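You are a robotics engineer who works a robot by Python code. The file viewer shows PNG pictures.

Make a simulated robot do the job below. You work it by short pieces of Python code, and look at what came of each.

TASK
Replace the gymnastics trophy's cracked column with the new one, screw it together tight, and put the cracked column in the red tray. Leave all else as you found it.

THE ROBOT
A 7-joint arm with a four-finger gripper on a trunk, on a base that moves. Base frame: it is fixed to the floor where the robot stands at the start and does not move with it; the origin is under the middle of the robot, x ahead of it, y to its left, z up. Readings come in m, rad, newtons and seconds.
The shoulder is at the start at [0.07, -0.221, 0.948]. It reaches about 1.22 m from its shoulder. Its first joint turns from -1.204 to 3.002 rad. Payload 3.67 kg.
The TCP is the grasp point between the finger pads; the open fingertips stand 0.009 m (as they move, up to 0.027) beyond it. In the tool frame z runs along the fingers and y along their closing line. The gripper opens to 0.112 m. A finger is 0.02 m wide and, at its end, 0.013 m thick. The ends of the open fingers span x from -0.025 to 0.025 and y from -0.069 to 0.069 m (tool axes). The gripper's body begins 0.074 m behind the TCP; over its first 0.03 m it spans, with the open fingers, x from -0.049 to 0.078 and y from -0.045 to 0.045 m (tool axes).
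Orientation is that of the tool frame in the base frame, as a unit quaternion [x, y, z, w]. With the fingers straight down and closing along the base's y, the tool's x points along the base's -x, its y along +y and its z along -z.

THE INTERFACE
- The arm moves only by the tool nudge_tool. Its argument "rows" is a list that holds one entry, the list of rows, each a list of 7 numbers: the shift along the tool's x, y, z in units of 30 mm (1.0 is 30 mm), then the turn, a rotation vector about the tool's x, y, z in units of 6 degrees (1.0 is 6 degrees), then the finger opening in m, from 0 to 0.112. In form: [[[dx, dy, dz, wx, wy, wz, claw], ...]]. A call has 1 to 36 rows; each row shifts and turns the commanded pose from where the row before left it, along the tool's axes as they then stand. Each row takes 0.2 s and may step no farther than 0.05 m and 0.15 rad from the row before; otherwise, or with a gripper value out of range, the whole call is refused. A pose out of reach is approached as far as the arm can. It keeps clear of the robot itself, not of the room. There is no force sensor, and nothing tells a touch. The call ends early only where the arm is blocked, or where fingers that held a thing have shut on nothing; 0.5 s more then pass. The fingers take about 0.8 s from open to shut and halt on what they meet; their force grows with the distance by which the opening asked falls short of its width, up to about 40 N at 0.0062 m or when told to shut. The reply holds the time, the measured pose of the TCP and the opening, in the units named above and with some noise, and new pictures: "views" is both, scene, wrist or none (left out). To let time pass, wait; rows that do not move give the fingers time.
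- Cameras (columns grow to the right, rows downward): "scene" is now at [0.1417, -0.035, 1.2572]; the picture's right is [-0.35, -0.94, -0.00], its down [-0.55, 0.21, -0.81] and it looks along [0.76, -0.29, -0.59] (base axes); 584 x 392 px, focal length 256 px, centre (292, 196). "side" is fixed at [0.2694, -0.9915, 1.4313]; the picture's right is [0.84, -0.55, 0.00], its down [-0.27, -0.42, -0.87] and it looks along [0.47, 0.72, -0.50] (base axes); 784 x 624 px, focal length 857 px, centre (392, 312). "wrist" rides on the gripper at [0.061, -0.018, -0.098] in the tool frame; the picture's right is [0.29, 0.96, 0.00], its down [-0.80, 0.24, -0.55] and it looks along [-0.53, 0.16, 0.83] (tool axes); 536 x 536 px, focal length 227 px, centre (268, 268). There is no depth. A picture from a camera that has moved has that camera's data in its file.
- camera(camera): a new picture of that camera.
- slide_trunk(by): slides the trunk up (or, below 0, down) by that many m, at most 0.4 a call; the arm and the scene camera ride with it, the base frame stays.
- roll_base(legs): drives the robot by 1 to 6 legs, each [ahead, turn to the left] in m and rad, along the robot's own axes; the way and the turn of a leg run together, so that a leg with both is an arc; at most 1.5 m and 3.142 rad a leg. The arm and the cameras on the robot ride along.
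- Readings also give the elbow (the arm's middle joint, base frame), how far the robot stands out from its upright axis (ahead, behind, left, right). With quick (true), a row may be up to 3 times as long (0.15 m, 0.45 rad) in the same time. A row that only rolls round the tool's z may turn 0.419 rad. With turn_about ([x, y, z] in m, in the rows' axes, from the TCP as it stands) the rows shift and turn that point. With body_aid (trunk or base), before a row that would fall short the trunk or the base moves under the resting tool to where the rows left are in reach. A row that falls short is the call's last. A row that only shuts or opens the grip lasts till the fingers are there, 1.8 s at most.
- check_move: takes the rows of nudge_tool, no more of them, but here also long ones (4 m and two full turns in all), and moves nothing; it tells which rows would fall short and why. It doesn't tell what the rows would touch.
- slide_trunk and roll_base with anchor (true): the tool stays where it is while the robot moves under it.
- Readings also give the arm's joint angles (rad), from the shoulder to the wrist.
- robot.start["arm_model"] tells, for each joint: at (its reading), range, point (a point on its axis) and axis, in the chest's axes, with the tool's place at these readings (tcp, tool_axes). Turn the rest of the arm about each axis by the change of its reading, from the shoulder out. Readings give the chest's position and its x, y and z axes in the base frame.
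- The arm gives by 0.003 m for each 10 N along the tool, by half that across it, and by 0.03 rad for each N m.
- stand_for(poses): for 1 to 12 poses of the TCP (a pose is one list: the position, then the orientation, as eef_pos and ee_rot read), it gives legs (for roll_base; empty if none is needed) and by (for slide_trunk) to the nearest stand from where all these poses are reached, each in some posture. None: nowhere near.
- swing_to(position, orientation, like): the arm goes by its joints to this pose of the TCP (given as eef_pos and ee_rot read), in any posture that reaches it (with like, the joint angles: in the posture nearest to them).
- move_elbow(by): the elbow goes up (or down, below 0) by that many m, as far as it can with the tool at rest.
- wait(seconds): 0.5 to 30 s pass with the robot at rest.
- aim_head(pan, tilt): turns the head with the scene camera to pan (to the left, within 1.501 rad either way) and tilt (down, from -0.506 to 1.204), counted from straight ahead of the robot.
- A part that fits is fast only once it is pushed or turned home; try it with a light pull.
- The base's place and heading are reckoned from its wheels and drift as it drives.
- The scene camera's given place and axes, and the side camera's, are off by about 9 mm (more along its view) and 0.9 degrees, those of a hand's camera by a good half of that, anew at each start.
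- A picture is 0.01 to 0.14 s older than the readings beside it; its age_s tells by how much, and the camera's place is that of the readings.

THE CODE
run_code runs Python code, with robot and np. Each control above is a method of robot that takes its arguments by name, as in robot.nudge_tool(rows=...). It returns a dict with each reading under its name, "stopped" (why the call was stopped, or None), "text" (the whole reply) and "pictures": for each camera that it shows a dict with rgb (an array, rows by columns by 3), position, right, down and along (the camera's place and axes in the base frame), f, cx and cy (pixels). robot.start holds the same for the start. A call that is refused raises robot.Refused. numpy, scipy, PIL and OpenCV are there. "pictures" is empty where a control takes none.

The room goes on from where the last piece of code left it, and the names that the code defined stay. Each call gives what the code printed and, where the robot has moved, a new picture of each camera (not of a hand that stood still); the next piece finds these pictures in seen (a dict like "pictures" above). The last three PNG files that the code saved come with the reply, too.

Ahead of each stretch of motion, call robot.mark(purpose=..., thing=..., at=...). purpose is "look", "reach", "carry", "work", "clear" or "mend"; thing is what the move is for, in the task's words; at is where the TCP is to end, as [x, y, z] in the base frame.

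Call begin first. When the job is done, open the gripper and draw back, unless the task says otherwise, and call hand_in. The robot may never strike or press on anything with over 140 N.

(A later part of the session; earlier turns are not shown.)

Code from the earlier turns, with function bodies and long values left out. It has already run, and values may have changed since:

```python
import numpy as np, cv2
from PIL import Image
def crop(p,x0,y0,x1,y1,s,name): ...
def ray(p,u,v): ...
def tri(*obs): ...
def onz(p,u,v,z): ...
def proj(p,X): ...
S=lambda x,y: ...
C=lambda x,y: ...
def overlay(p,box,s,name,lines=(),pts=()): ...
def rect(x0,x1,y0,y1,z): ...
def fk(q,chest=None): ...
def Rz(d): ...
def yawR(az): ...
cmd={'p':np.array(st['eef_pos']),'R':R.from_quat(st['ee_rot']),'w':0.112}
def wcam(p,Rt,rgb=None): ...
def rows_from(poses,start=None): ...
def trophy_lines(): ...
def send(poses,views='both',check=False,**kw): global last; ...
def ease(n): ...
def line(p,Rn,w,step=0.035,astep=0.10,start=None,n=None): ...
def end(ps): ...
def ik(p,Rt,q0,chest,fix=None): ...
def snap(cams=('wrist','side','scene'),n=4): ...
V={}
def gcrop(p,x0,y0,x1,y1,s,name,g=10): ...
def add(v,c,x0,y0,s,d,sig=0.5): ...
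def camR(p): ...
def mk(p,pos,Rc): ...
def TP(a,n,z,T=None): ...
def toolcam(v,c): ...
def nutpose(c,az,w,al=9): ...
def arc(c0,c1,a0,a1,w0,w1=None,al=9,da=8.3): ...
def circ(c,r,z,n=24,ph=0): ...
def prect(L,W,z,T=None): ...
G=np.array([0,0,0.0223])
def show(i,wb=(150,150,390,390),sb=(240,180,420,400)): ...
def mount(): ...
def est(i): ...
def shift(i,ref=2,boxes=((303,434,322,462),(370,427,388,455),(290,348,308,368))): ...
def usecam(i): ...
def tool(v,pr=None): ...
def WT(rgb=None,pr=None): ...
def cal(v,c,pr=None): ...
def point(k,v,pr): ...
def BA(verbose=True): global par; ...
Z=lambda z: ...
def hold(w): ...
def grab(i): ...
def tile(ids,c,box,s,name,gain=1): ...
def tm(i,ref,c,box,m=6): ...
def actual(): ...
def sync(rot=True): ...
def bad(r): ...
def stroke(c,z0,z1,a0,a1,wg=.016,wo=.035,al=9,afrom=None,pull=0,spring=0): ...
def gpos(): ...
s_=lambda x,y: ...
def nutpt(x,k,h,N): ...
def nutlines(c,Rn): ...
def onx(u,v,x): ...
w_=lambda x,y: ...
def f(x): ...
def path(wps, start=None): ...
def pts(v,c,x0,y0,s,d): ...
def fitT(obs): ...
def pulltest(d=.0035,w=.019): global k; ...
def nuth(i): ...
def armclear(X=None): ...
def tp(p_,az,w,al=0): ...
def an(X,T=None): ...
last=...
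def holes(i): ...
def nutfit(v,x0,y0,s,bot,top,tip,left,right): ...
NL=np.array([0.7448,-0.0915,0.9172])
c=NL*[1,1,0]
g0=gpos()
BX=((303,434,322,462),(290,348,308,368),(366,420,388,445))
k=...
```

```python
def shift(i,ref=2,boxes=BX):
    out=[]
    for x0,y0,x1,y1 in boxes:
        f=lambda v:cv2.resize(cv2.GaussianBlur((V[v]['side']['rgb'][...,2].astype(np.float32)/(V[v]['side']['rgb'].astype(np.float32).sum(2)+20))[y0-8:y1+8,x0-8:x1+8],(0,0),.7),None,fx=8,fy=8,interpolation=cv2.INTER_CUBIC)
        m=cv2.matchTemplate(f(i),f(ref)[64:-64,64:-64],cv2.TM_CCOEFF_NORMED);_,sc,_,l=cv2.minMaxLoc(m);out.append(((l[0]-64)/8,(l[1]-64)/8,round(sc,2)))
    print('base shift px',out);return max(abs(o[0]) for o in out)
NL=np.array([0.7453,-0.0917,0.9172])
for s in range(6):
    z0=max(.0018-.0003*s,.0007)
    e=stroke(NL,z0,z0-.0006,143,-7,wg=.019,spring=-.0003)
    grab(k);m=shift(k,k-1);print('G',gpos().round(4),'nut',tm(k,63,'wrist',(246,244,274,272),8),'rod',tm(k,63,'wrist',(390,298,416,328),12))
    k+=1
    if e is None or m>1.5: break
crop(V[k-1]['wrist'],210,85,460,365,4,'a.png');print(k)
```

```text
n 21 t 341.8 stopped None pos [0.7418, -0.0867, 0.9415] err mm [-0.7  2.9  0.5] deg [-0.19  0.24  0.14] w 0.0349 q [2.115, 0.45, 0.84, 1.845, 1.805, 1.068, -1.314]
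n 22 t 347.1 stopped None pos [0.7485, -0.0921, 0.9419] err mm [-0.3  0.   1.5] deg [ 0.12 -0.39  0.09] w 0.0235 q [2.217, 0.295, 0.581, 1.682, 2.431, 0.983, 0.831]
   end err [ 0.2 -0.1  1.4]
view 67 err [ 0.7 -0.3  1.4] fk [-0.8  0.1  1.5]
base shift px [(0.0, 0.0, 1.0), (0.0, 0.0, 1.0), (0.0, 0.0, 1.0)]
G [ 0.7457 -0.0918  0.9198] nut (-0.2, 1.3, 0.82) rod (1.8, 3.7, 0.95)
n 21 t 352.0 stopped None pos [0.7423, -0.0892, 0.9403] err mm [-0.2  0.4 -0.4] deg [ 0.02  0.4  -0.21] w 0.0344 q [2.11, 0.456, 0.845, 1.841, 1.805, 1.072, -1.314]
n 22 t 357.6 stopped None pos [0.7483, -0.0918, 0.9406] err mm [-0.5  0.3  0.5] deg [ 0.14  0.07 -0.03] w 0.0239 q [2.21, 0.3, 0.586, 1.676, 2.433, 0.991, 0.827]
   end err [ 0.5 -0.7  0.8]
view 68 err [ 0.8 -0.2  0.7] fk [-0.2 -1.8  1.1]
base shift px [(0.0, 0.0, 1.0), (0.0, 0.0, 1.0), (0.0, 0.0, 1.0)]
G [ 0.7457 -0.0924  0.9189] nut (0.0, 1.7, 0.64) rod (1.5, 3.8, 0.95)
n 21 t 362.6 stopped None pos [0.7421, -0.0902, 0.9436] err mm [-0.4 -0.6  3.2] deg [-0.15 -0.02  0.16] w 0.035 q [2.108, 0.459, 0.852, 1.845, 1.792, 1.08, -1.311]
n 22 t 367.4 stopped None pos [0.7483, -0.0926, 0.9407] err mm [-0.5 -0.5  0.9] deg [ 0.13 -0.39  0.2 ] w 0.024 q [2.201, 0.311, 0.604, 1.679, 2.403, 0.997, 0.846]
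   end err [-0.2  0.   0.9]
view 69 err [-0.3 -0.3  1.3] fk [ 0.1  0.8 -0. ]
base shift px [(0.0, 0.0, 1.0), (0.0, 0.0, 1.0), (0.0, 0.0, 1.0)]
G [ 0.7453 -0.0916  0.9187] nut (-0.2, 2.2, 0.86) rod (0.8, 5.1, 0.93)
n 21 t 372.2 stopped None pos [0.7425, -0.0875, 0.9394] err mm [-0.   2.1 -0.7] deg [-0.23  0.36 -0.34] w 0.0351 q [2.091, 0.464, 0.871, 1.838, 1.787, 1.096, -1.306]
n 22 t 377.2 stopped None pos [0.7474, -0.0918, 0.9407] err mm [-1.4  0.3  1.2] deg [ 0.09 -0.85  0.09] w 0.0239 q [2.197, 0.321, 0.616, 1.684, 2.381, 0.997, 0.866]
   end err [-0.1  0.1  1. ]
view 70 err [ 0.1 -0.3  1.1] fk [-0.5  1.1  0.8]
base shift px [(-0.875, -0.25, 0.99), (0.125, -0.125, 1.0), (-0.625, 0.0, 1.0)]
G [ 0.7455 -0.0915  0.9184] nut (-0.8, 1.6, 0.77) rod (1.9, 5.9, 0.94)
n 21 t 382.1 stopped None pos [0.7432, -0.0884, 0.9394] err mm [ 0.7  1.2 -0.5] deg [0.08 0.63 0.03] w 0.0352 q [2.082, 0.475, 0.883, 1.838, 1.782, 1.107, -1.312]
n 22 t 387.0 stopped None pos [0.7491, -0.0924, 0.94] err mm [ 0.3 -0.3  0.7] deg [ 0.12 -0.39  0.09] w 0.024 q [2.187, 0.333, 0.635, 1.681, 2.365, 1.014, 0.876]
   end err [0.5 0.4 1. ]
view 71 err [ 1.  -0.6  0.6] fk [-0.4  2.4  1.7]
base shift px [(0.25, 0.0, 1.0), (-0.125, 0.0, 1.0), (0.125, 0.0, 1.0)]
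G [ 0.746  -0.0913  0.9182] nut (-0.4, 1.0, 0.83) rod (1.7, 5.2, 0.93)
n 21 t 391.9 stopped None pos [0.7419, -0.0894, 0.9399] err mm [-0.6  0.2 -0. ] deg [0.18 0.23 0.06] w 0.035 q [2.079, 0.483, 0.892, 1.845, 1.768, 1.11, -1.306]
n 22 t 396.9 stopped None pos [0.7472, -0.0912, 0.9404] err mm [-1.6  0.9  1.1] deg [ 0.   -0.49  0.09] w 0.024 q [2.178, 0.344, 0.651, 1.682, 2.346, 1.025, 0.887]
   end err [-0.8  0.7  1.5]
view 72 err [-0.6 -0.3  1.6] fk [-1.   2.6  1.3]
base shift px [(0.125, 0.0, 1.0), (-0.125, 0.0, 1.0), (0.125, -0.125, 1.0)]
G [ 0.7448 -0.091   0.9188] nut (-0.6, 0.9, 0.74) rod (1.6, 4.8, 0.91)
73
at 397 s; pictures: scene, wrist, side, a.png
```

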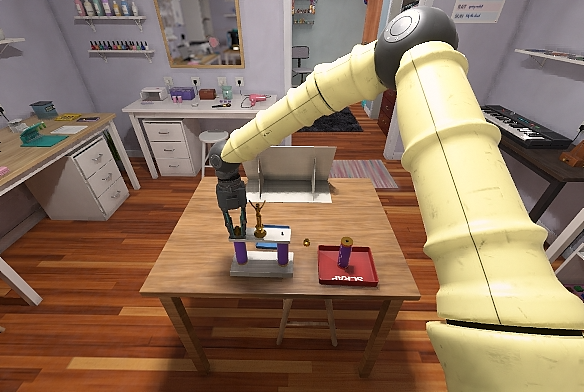

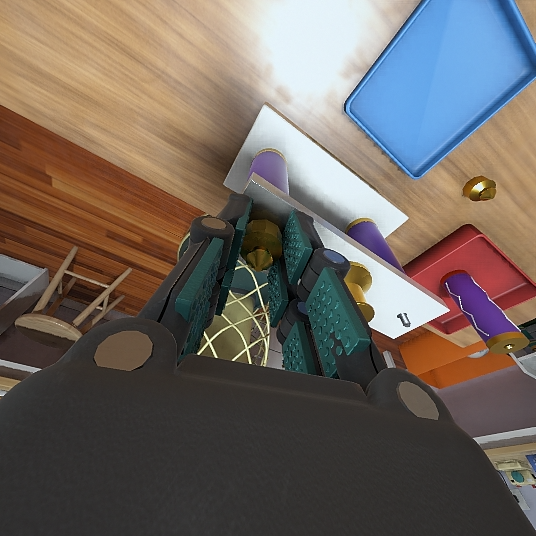

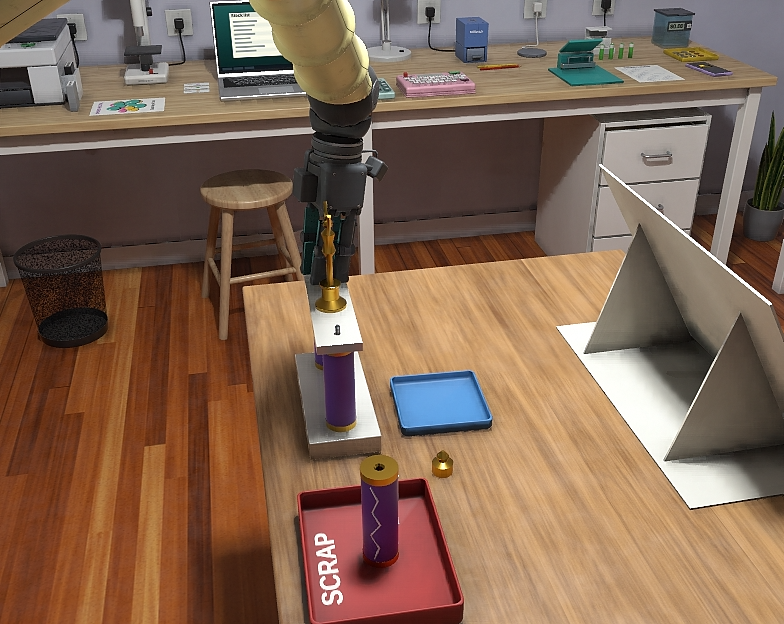

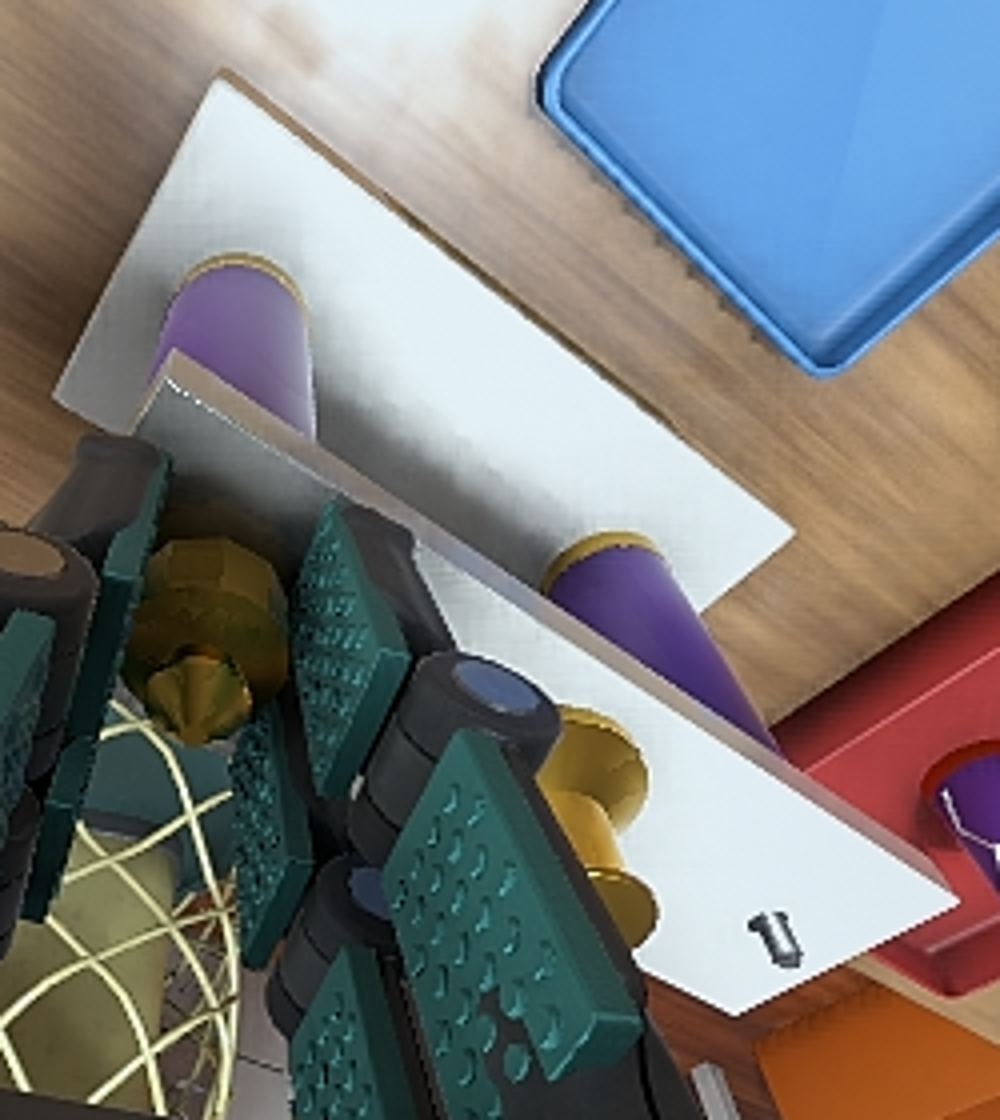

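```python
def quick(i):
    V[i]=snap(('side','wrist'),1)
def qshift(i,ref):
    x0,y0,x1,y1=300,430,324,464;m=24
    f=lambda v:cv2.resize(cv2.GaussianBlur((V[v]['side']['rgb'][...,2].astype(np.float32)/(V[v]['side']['rgb'].astype(np.float32).sum(2)+20))[y0-m:y1+m,x0-m:x1+m],(0,0),.7),None,fx=4,fy=4,interpolation=cv2.INTER_CUBIC)
    M=cv2.matchTemplate(f(i),f(ref)[4*m:-4*m,4*m:-4*m],cv2.TM_CCOEFF_NORMED);_,sc,_,l=cv2.minMaxLoc(M);return (l[0]/4-m,l[1]/4-m,round(sc,2))
def regrip(c,afrom,a0,wo=.035,spring=-.0003):
    sync();cmd['p']=cmd['p']+Z(spring);cur=cmd['p']+cmd['R'].apply(G)
    return send([hold(wo)]+arc(cur,c,afrom,a0,wo),views=None)
def steps(c,a0,a1,wg,first=True,da=16.6,dz=-.0005):
    quick('r');a=a0;pre=[]
    if first: sync();g=nutpose(c,a0,wg);pre=[(g[0],g[1],.031),g]
    j=0
    while a>a1+1:
        b=max(a-da,a1);ps=[nutpose(c+Z(dz*(a0-x)/150),x,wg) for x in((a+b)/2,b)]
        rows=rows_from(pre+ps);pre=[]
        global last
        last=robot.nudge_tool(rows=[rows]);cmd['p'],cmd['R'],cmd['w']=ps[-1];a=b
        quick(('s',j));sh=qshift(('s',j),'r');ye=np.degrees((actual()[1]*cmd['R'].inv()).as_rotvec()[2])
        print(round(a,1),'base',sh,'yaw err',round(ye,2),'w',last['gripper_width'],'nut',tm(('s',j),('s',max(j-1,0)),'wrist',(248,217,278,244),3));j+=1
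        if bad(last) or abs(sh[0])>1.5 or sh[2]<.85 or abs(ye)>2: break
    return a,j
c=NL+Z(.001)
regrip(c,-7,143)
a,j=steps(c,143,-7,.019)
grab(k);crop(V[k]['wrist'],210,85,460,365,4,'a.png');k+=1
tile([('s',i) for i in range(j)],'wrist',(240,212,284,276),3,'b.png',1.8)
```

```text
n 21 t 401.7 stopped None pos [0.7428, -0.0917, 0.9411] err mm [ 0.3 -2.1  0.9] deg [-0.15  0.58 -0.34] w 0.0348 q [2.07, 0.485, 0.901, 1.836, 1.766, 1.127, -1.306]
126.4 base (0.0, 0.0, 1.0) yaw err 0.54 w 0.0235 nut (0.0, 0.0, 1.0)
109.8 base (0.0, 0.0, 1.0) yaw err 0.44 w 0.0235 nut (-0.1, 0.0, 0.98)
93.2 base (0.0, 0.0, 1.0) yaw err 0.4 w 0.0235 nut (0.0, 0.0, 0.97)
76.6 base (0.0, 0.0, 1.0) yaw err 0.65 w 0.0235 nut (-0.1, -0.1, 0.93)
60.0 base (-0.25, 0.0, 0.99) yaw err 0.4 w 0.0235 nut (-0.1, 0.0, 0.98)
43.4 base (-0.25, 0.0, 0.99) yaw err 0.55 w 0.0235 nut (0.0, 0.1, 0.95)
26.8 base (-0.25, 0.0, 0.98) yaw err 0.53 w 0.0235 nut (-0.1, 0.0, 0.89)
10.2 base (-0.25, 0.25, 0.98) yaw err 0.74 w 0.0235 nut (0.0, 0.1, 0.92)
-6.4 base (-0.25, 0.0, 0.97) yaw err 1.02 w 0.0235 nut (-0.9, 0.0, 0.85)
view 73 err [0.3 0.3 1.6] fk [-1.3  1.4  1.5]
at 409 s; pictures: scene, wrist, side, a.png, b.png
```

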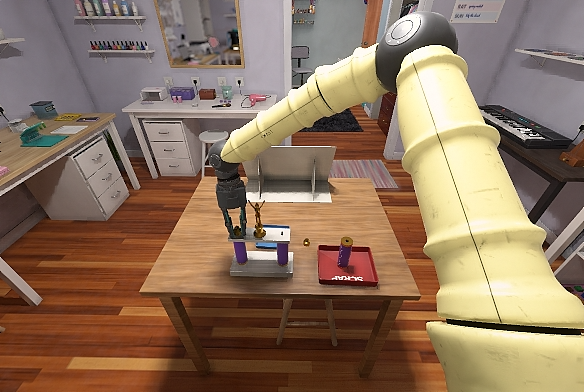

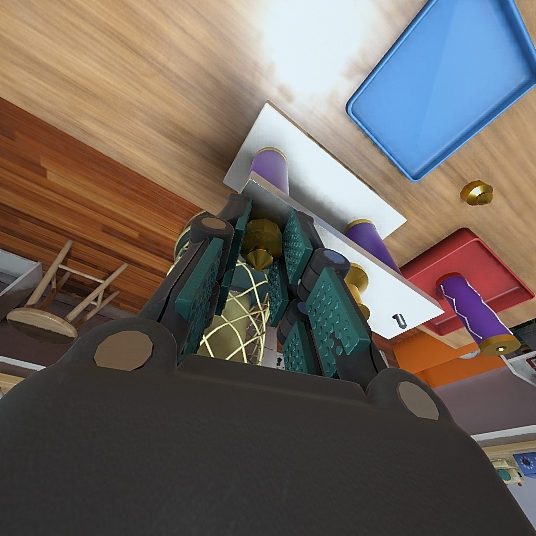

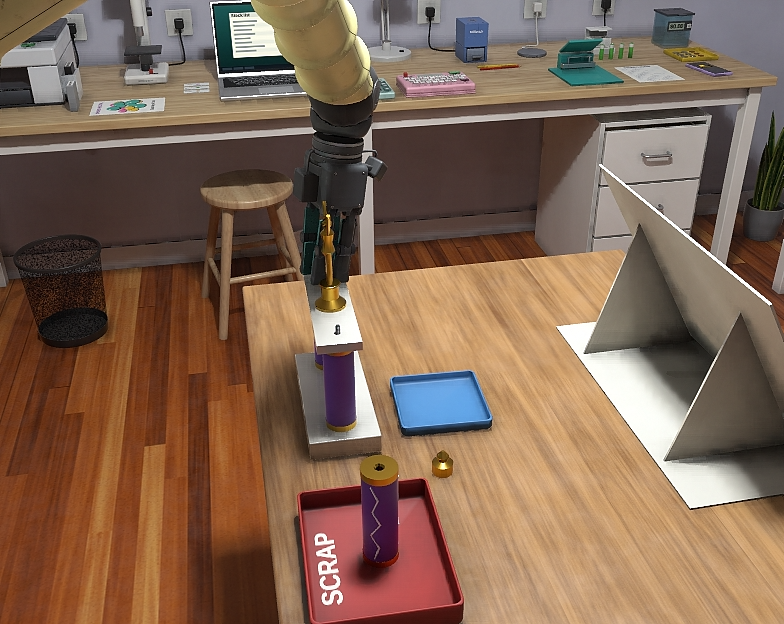

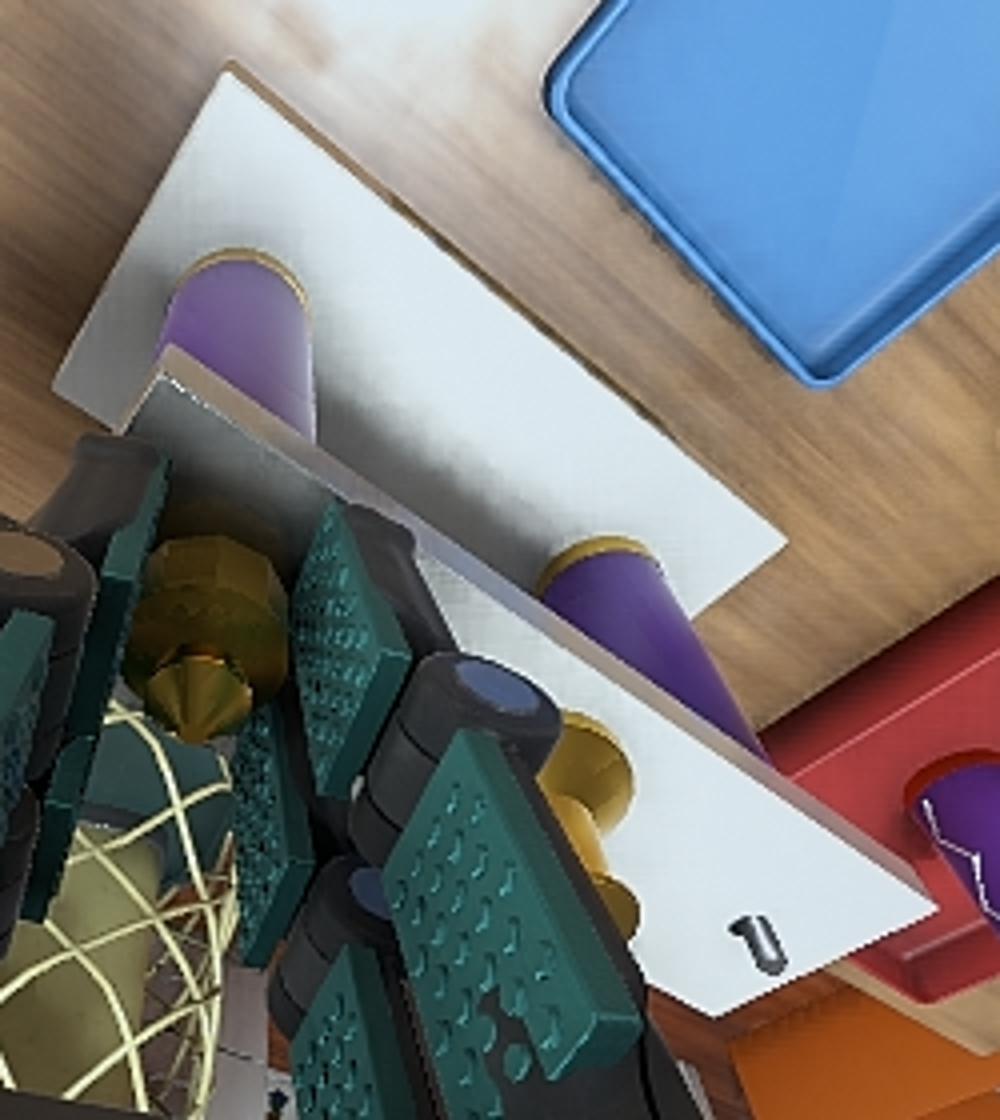

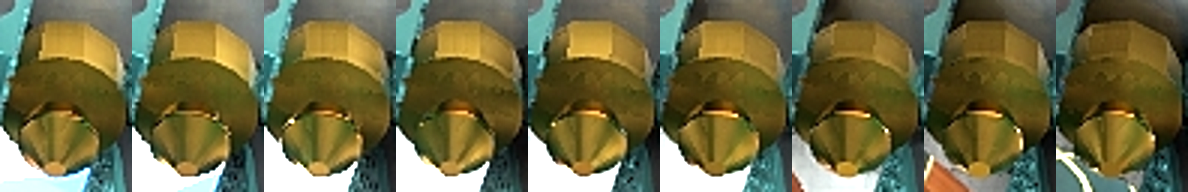

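```python
tile([('s',i) for i in (5,6,7,8)],'wrist',(240,212,284,276),8,'b.png',2.2)
```

```text
at 409 s; pictures: b.png
```

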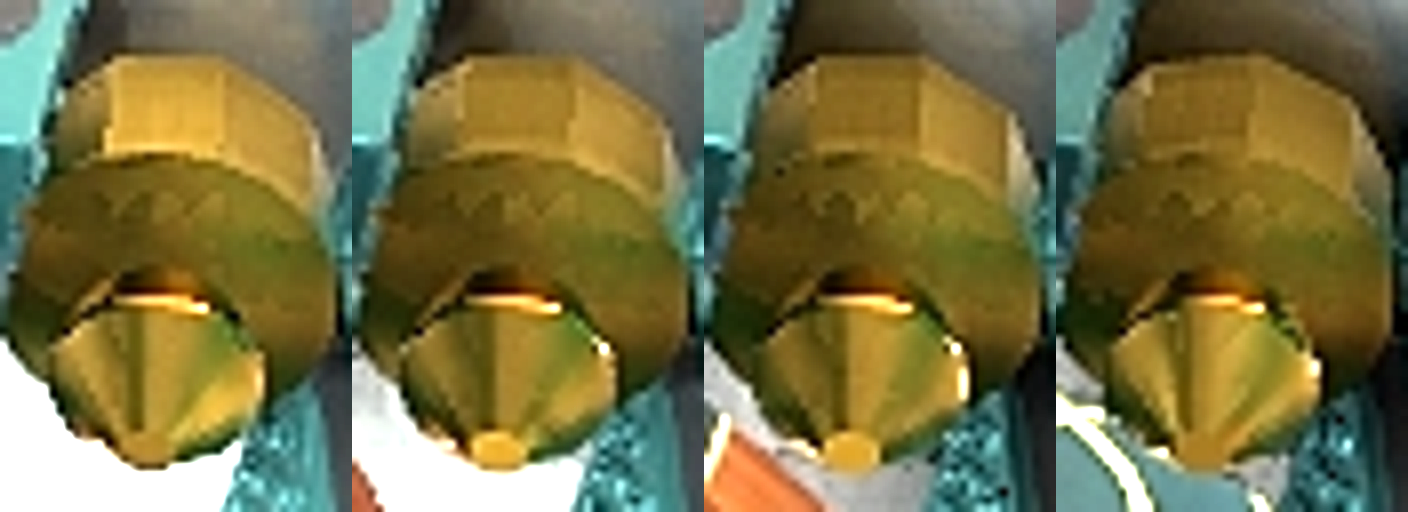

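```python
c=NL+Z(.0004)
regrip(c,-6.4,60)
a,j=steps(c,60,10,.013,dz=0)
grab(k);k+=1
tile(['r']+[('s',i) for i in range(j)],'wrist',(240,212,284,276),8,'b.png',1.8)
```

```text
n 10 t 411.5 stopped None pos [0.7474, -0.0891, 0.9407] err mm [ 0.4 -0.4  1.1] deg [-0.2  -0.04 -1.51] w 0.0351 q [2.108, 0.377, 0.794, 1.705, 2.061, 1.175, -0.031]
43.4 base (-0.25, 0.0, 0.99) yaw err 1.39 w 0.0239 nut (0.0, 0.0, 1.0)
26.8 base (-1.0, 0.0, 0.99) yaw err 1.11 w 0.0239 nut (-0.1, 0.4, 0.86)
10.2 base (-1.0, 0.0, 0.99) yaw err 1.41 w 0.0239 nut (-0.1, 0.2, 0.89)
view 74 err [0.6 0.3 0.5] fk [-1.9  1.   1.6]
at 415 s; pictures: scene, wrist, side, b.png
```

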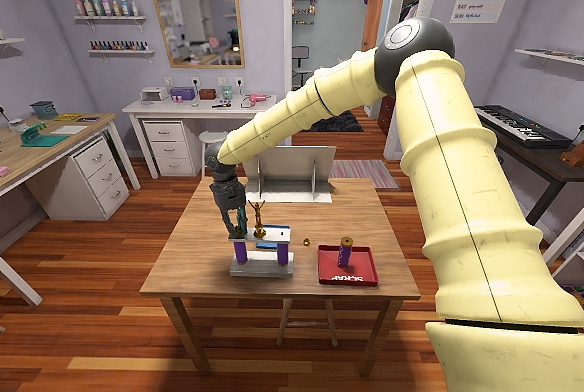

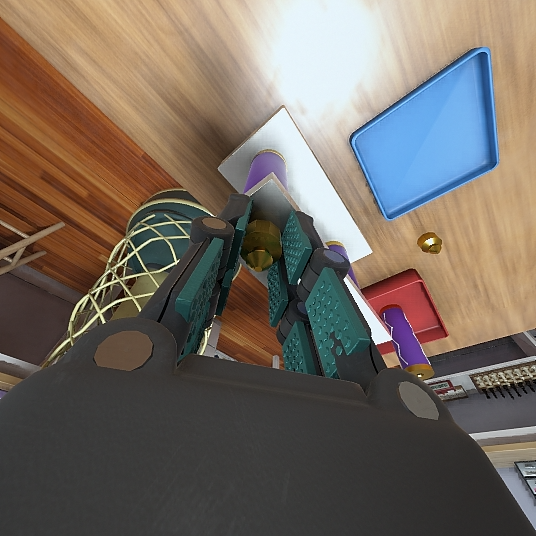

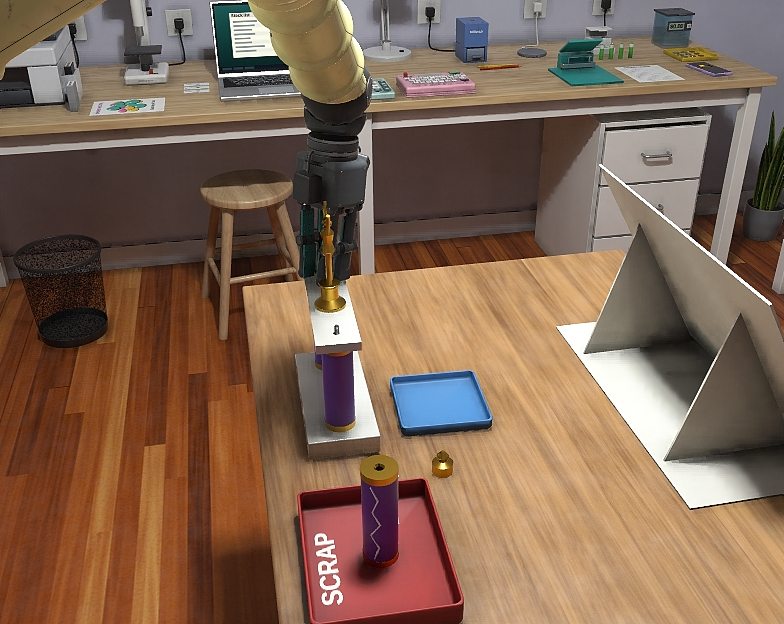

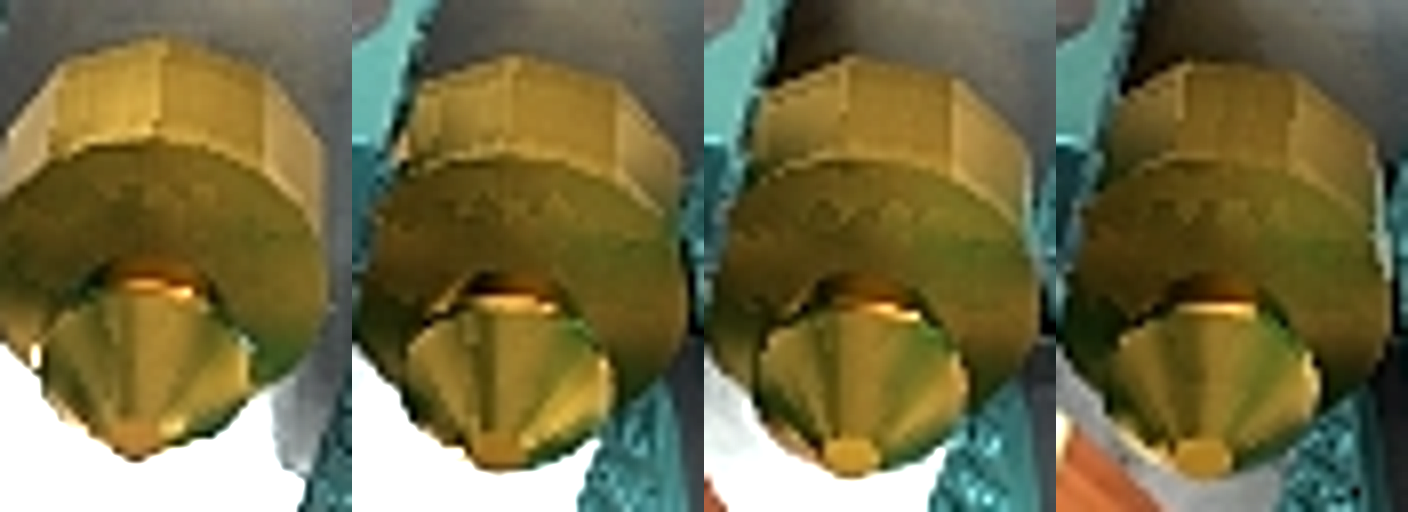

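```python
a,j=steps(c,10.2,-7,.013,first=False,dz=0)
grab(k);k+=1
tile(['r']+[('s',i) for i in range(j)],'wrist',(240,212,284,276),8,'b.png',1.8)
tile([0,k-1],'side',(300,245,356,315),9,'a.png',1.4)
```

```text
-6.4 base (-0.5, 0.0, 0.99) yaw err 1.65 w 0.0239 nut (0.0, 0.0, 1.0)
view 75 err [-0.9  0.4  0.3] fk [-1.5  1.   1.7]
at 415 s; pictures: scene, wrist, side, b.png, a.png
```

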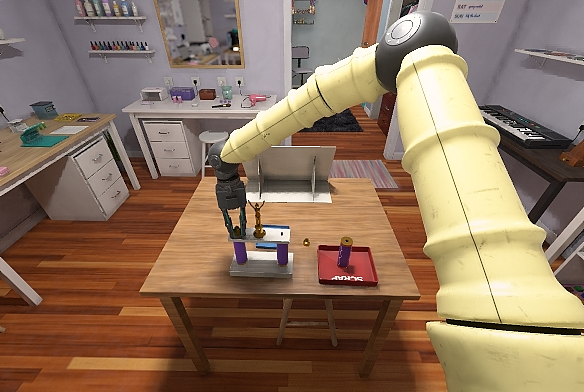

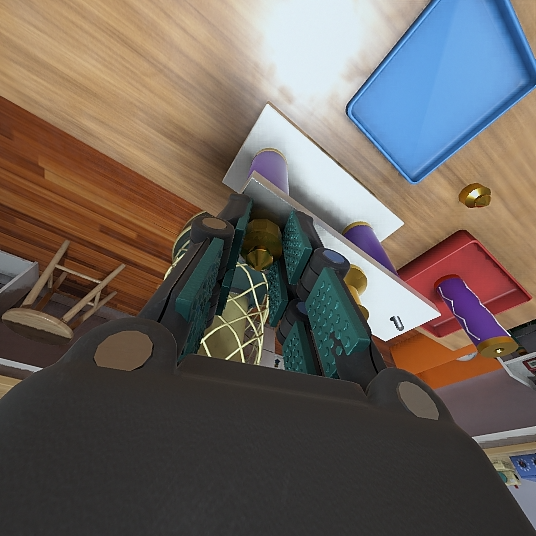

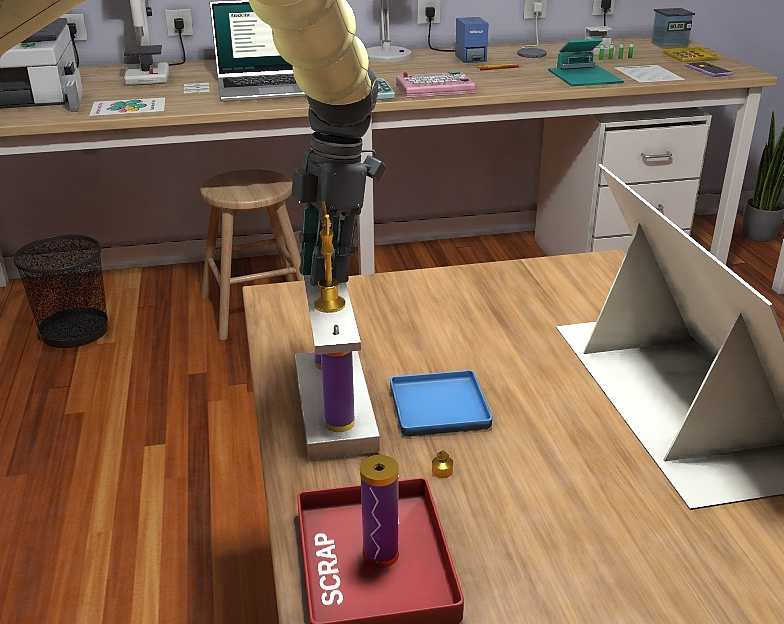

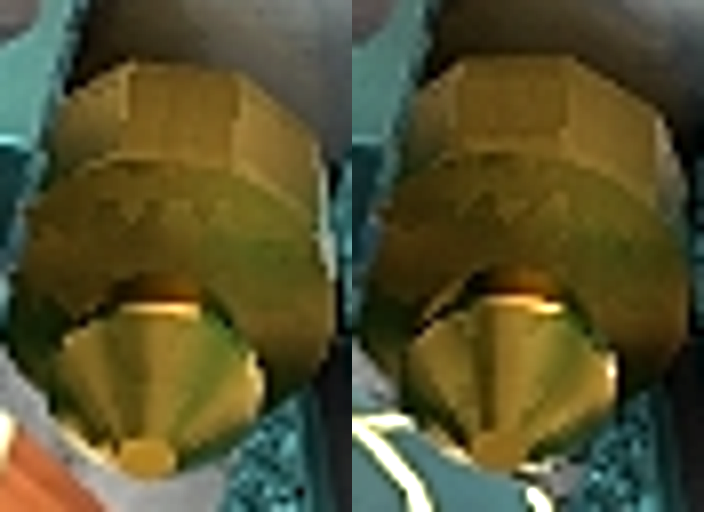

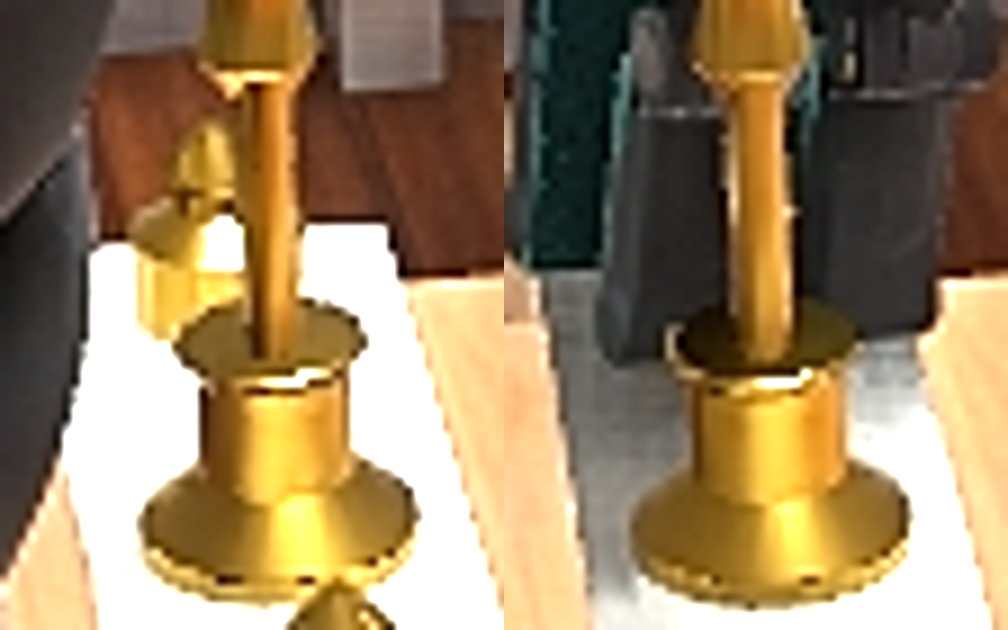

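```python
c[:2]=gpos()[:2];print(c)
regrip(c,-6.4,60)
a,j=steps(c,60,10,.013,dz=0)
grab(k);k+=1
tile(['r']+[('s',i) for i in range(j)],'wrist',(240,212,284,276),8,'b.png',1.8)
```

```text
[ 0.74437458 -0.09111764  0.9176    ]
n 10 t 418.2 stopped None pos [0.7467, -0.0887, 0.9399] err mm [ 0.6 -0.6  0.3] deg [-0.31 -0.12 -1.76] w 0.0343 q [2.105, 0.375, 0.798, 1.703, 2.061, 1.178, -0.028]
43.4 base (-1.0, 0.25, 0.99) yaw err 1.81 w 0.024 nut (0.0, 0.0, 1.0)
26.8 base (-2.5, 0.0, 0.99) yaw err 1.63 w 0.024 nut (-0.4, 0.4, 0.89)
view 76 err [0.8 0.4 0.6] fk [-0.8  1.7  1. ]
at 420 s; pictures: scene, wrist, side, b.png
```

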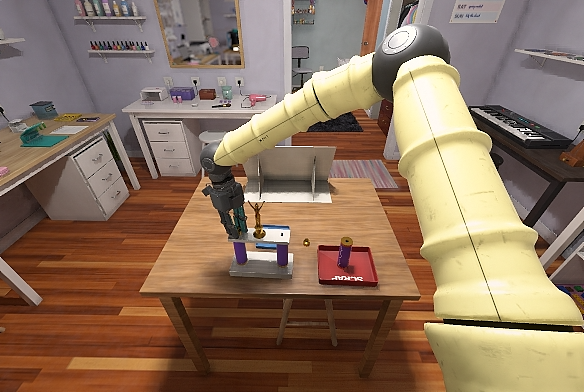

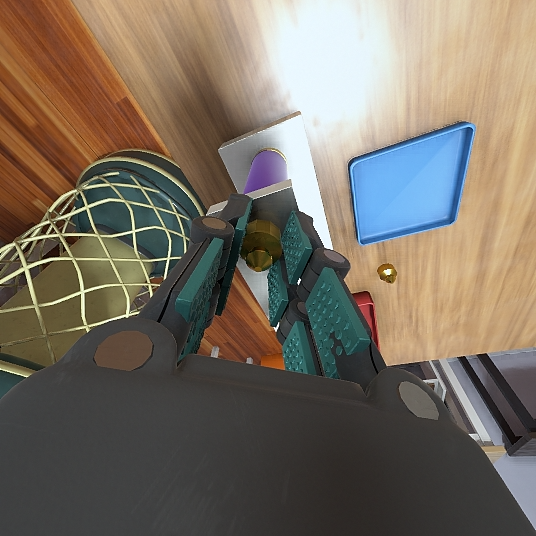

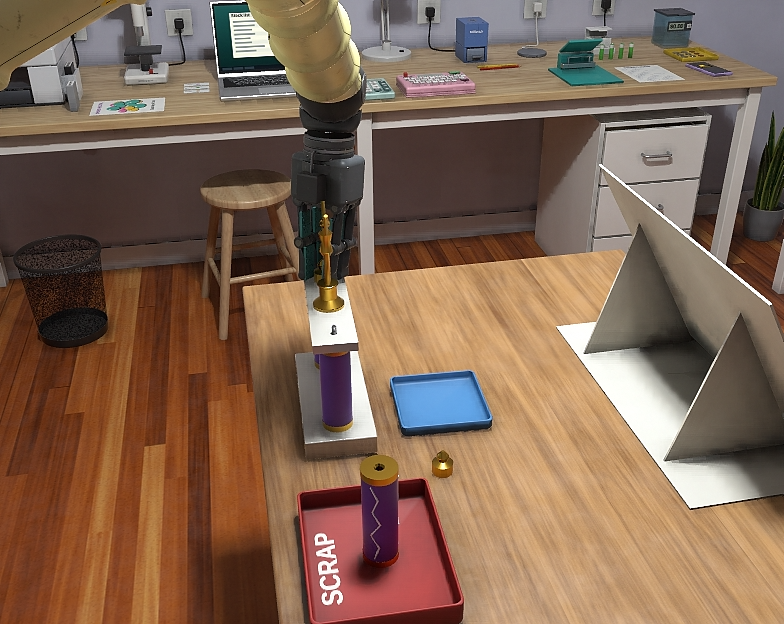

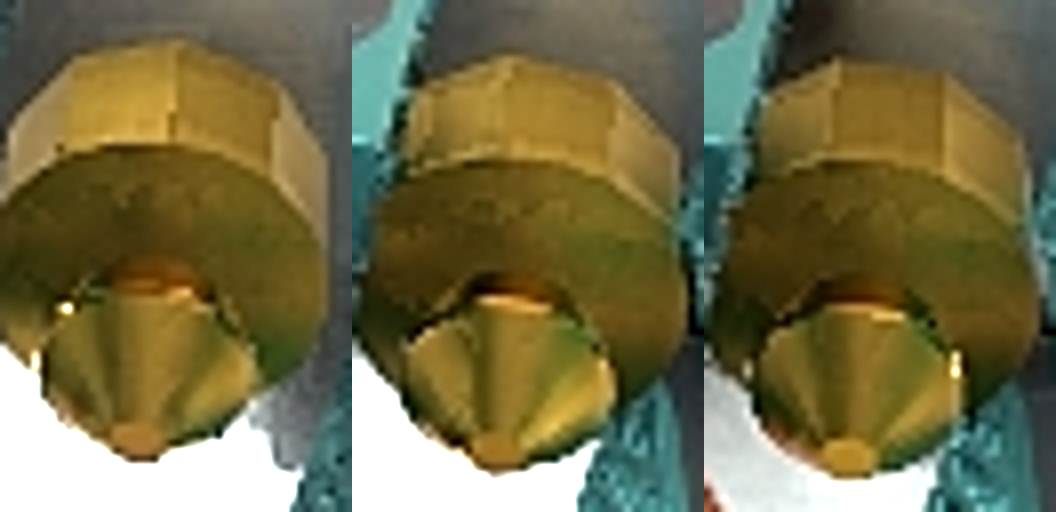

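```python
grab(k)
Image.fromarray(V[k]['side']['rgb']).save('a.png');Image.fromarray(V[k]['wrist']['rgb']).save('b.png');Image.fromarray(V[k]['scene']['rgb']).save('c.png');k+=1
```

```text
view 77 err [0.8 0.4 0.6] fk [-0.8  1.7  1. ]
at 420 s; pictures: a.png, b.png, c.png
```

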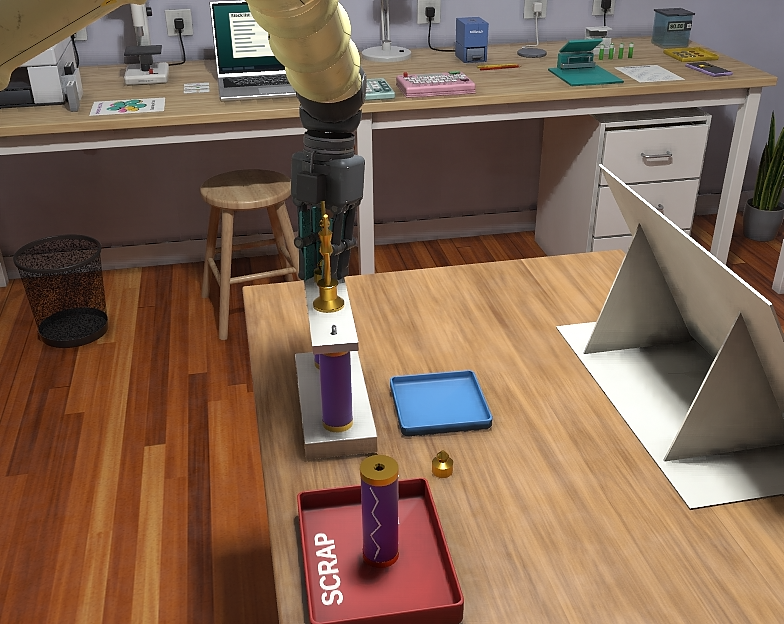

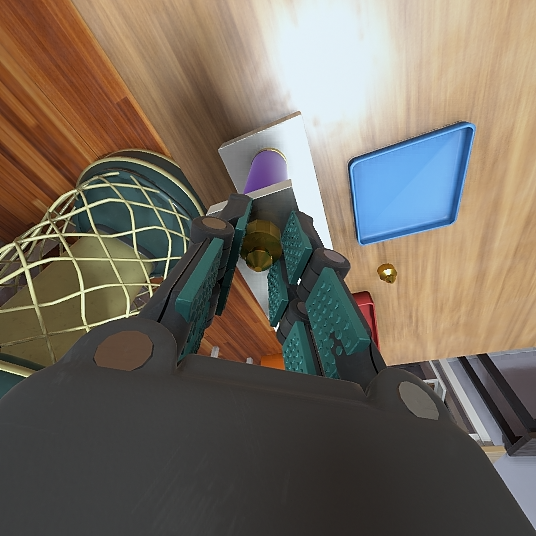

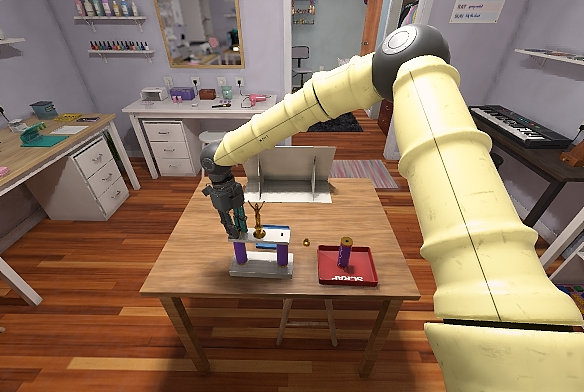

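```python
robot.mark(purpose="work",thing="left finial nut of the trophy",at=[float(x) for x in nutpose(c,-6.4,.013)[0]])
a_,j_=steps(c,26.8,-6.4,.013,first=False,dz=0)
tile(['r']+[('s',j) for j in range(j_)],'wrist',(240,212,284,276),8,'a.png',2.0)
tile(['r']+[('s',j) for j in range(j_)],'side',(280,250,400,470),3,'b.png')
```

```text
10.2 base (-1.0, 0.0, 0.99) yaw err 1.86 w 0.024 nut (0.0, 0.0, 1.0)
-6.4 base (-4.75, -0.5, 0.99) yaw err 2.06 w 0.0236 nut (0.0, -0.8, 0.84)
at 422 s; pictures: scene, wrist, side, a.png, b.png
```

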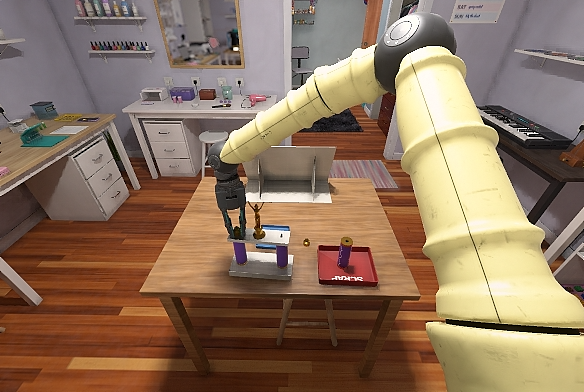

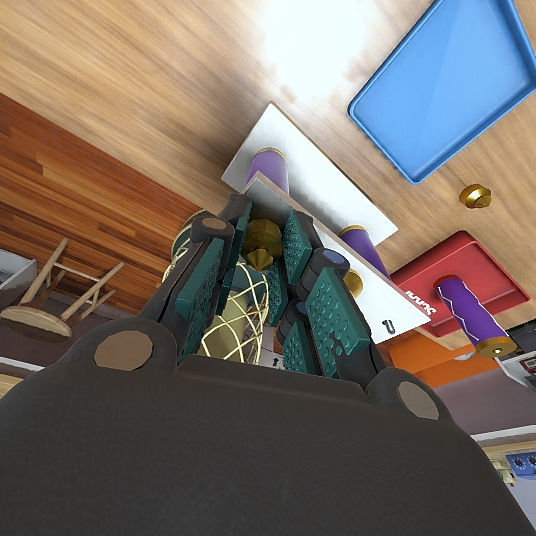

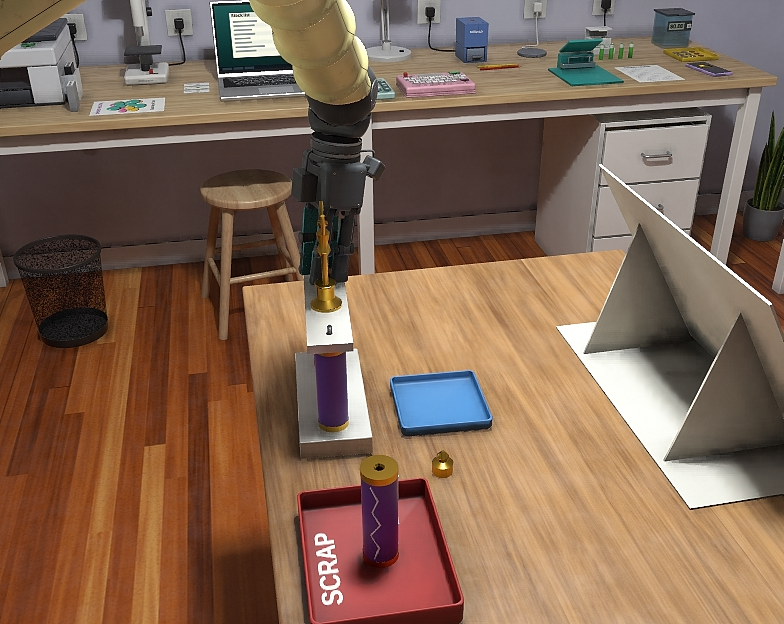

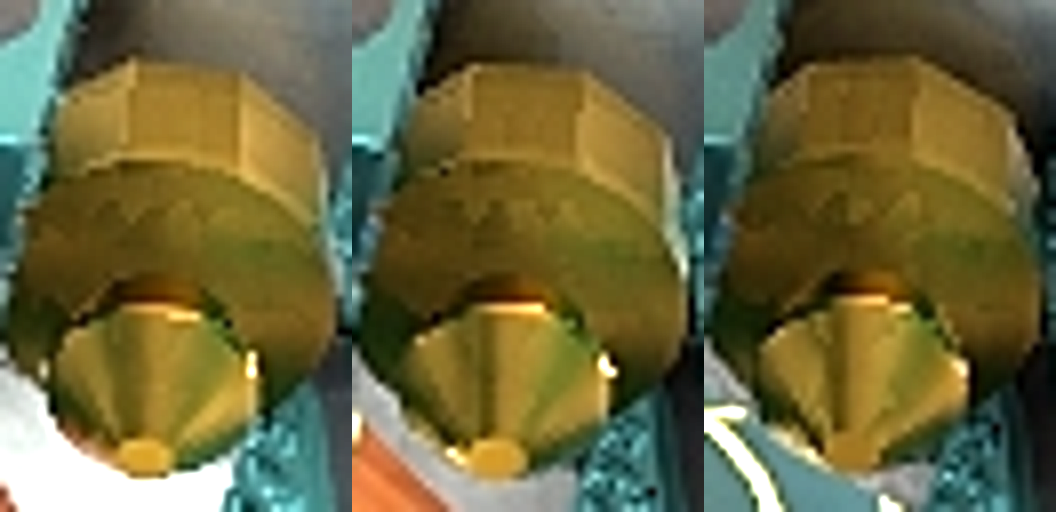

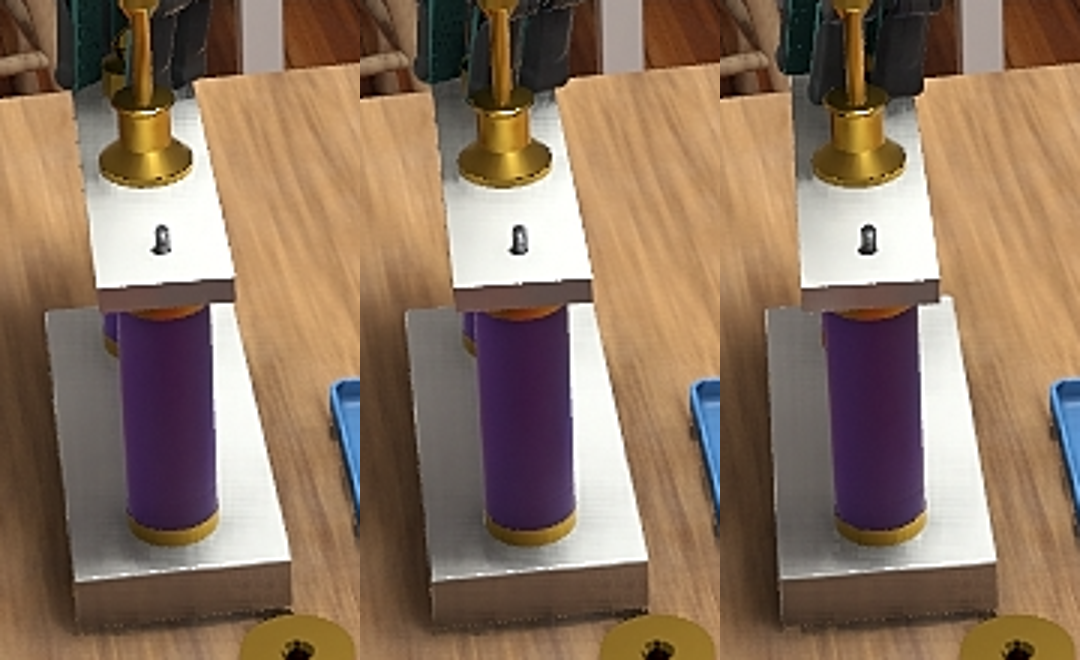

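```python
chest=last['chest position'];print(chest,last['joint angles'])
up=tp([0.762,-0.068,1.11],-6.4,.035,9)
qu,cst=ik(up[0],up[1],last['joint angles'],chest,(1,last['joint angles'][1]));print(qu.round(2),cst)
PR=np.array([0.7632,-0.3406,0.7583]);NRg=np.array([.682,-.2165,.9172])
for j2 in(.35,.5,.65):
    q=[2.36,0.73,0.77,1.65,-1.01,-1.35,-2.08]
    print('j2',j2)
    for nm,P_ in[('hi',tp([.775,-.32,1.12],325,.035,9)),('pick',nutpose(PR,320,.034)),('rod0',nutpose(NRg,318,.034)),('rod1',nutpose(NRg,243,.034)),('rod2',nutpose(NRg,168,.034))]:
        q,cst=ik(P_[0],P_[1],q,chest,(1,j2));print('  ',nm,q.round(2),'%.1e'%cst,fk(q,chest)[2][3].round(2))
        if nm=='hi':
            print('     ',[fk(qu+(q-qu)*u,chest)[0].round(2).tolist() for u in np.linspace(0,1,9)])
```

```text
[-0.0009, 0.0004, 1.1676] [2.162, 0.353, 0.675, 1.677, 2.323, 1.047, 0.862]
[2.3  0.35 0.78 1.57 2.44 1.3  0.86] 1.4252452190885027e-23
j2 0.35
   hi [ 2.54  0.35  0.15  1.56 -0.32 -1.16 -2.42] 5.6e-25 [ 0.38 -0.39  1.55]
      [[0.76, -0.07, 1.11], [0.87, -0.11, 1.11], [0.95, -0.13, 1.15], [0.99, -0.13, 1.19], [0.99, -0.12, 1.22], [0.96, -0.11, 1.21], [0.91, -0.14, 1.17], [0.84, -0.21, 1.13], [0.78, -0.32, 1.12]]
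   pick [ 2.11  0.35  0.09  1.58 -0.3  -0.68 -2.43] 5.1e-27 [ 0.51 -0.4   1.39]
   rod0 [ 2.42  0.35  0.25  1.9  -0.48 -0.74 -2.03] 2.1e-25 [ 0.42 -0.39  1.51]
   rod1 [ 2.48  0.35  0.2   2.02 -0.56 -0.49 -0.67] 7.8e-26 [ 0.4  -0.39  1.53]
   rod2 [ 2.47  0.35  0.28  2.07 -1.06 -0.55  1.14] 2.9e-24 [ 0.4  -0.39  1.53]
j2 0.5
   hi [ 2.5   0.5   0.34  1.56 -0.53 -1.23 -2.26] 1.5e-19 [ 0.37 -0.46  1.52]
      [[0.76, -0.07, 1.11], [0.87, -0.11, 1.12], [0.95, -0.13, 1.16], [0.99, -0.12, 1.22], [0.99, -0.1, 1.24], [0.95, -0.1, 1.23], [0.89, -0.12, 1.19], [0.83, -0.2, 1.14], [0.78, -0.32, 1.12]]
   pick [ 2.08  0.5   0.27  1.58 -0.62 -0.75 -2.21] 2.4e-24 [ 0.49 -0.46  1.36]
   rod0 [ 2.36  0.5   0.4   1.9  -0.73 -0.84 -1.84] 1.9e-23 [ 0.42 -0.46  1.47]
   rod1 [ 2.44  0.5   0.33  2.02 -0.86 -0.6  -0.43] 3.7e-24 [ 0.39 -0.46  1.5 ]
   rod2 [ 2.41  0.5   0.41  2.07 -1.25 -0.7   1.26] 5.4e-26 [ 0.4  -0.46  1.49]
j2 0.65
   hi [ 2.41  0.65  0.57  1.56 -0.75 -1.33 -2.11] 1.2e-16 [ 0.38 -0.52  1.47]
      [[0.76, -0.07, 1.11], [0.87, -0.1, 1.12], [0.96, -0.12, 1.18], [0.99, -0.11, 1.24], [0.98, -0.08, 1.27], [0.93, -0.08, 1.26], [0.87, -0.11, 1.21], [0.82, -0.19, 1.15], [0.78, -0.32, 1.12]]
   pick [ 2.01  0.65  0.48  1.58 -0.9  -0.87 -2.03] 5.0e-21 [ 0.47 -0.52  1.32]
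   rod0 [ 2.27  0.65  0.58  1.9  -0.95 -0.97 -1.68] 3.4e-21 [ 0.42 -0.52  1.42]
   rod1 [ 2.36  0.65  0.48  2.02 -1.08 -0.74 -0.27] 1.8e-23 [ 0.39 -0.52  1.45]
   rod2 [ 2.32  0.65  0.58  2.07 -1.39 -0.88  1.32] 4.1e-26 [ 0.4  -0.52  1.43]
at 422 s; pictures: none, as the robot has not moved
```

```python
def tri2(obs):
    A=np.zeros((3,3));b=np.zeros(3)
    for cam,u,v in obs:
        o,d=ray(cam,u,v);d=d/np.linalg.norm(d);M=np.eye(3)-np.outer(d,d);A+=M;b+=M@o
    return np.linalg.solve(A,b).round(3)
print(tri2([(V[77]['scene'],246,147),(cal(77,'side'),602,166)]),tri2([(V[77]['scene'],335,147),(cal(77,'side'),770,308)]))
grab(k);crop(V[k]['wrist'],200,80,450,360,4,'a.png');crop(V[k]['side'],270,260,400,470,5,'b.png');print(k);k+=1
```

```text
[ 1.125 -0.202  1.02 ] [ 1.012 -0.559  1.004]
view 78 err [0.7 2.  0.6] fk [-1.1  2.5  0.5]
78
at 422 s; pictures: a.png, b.png
```

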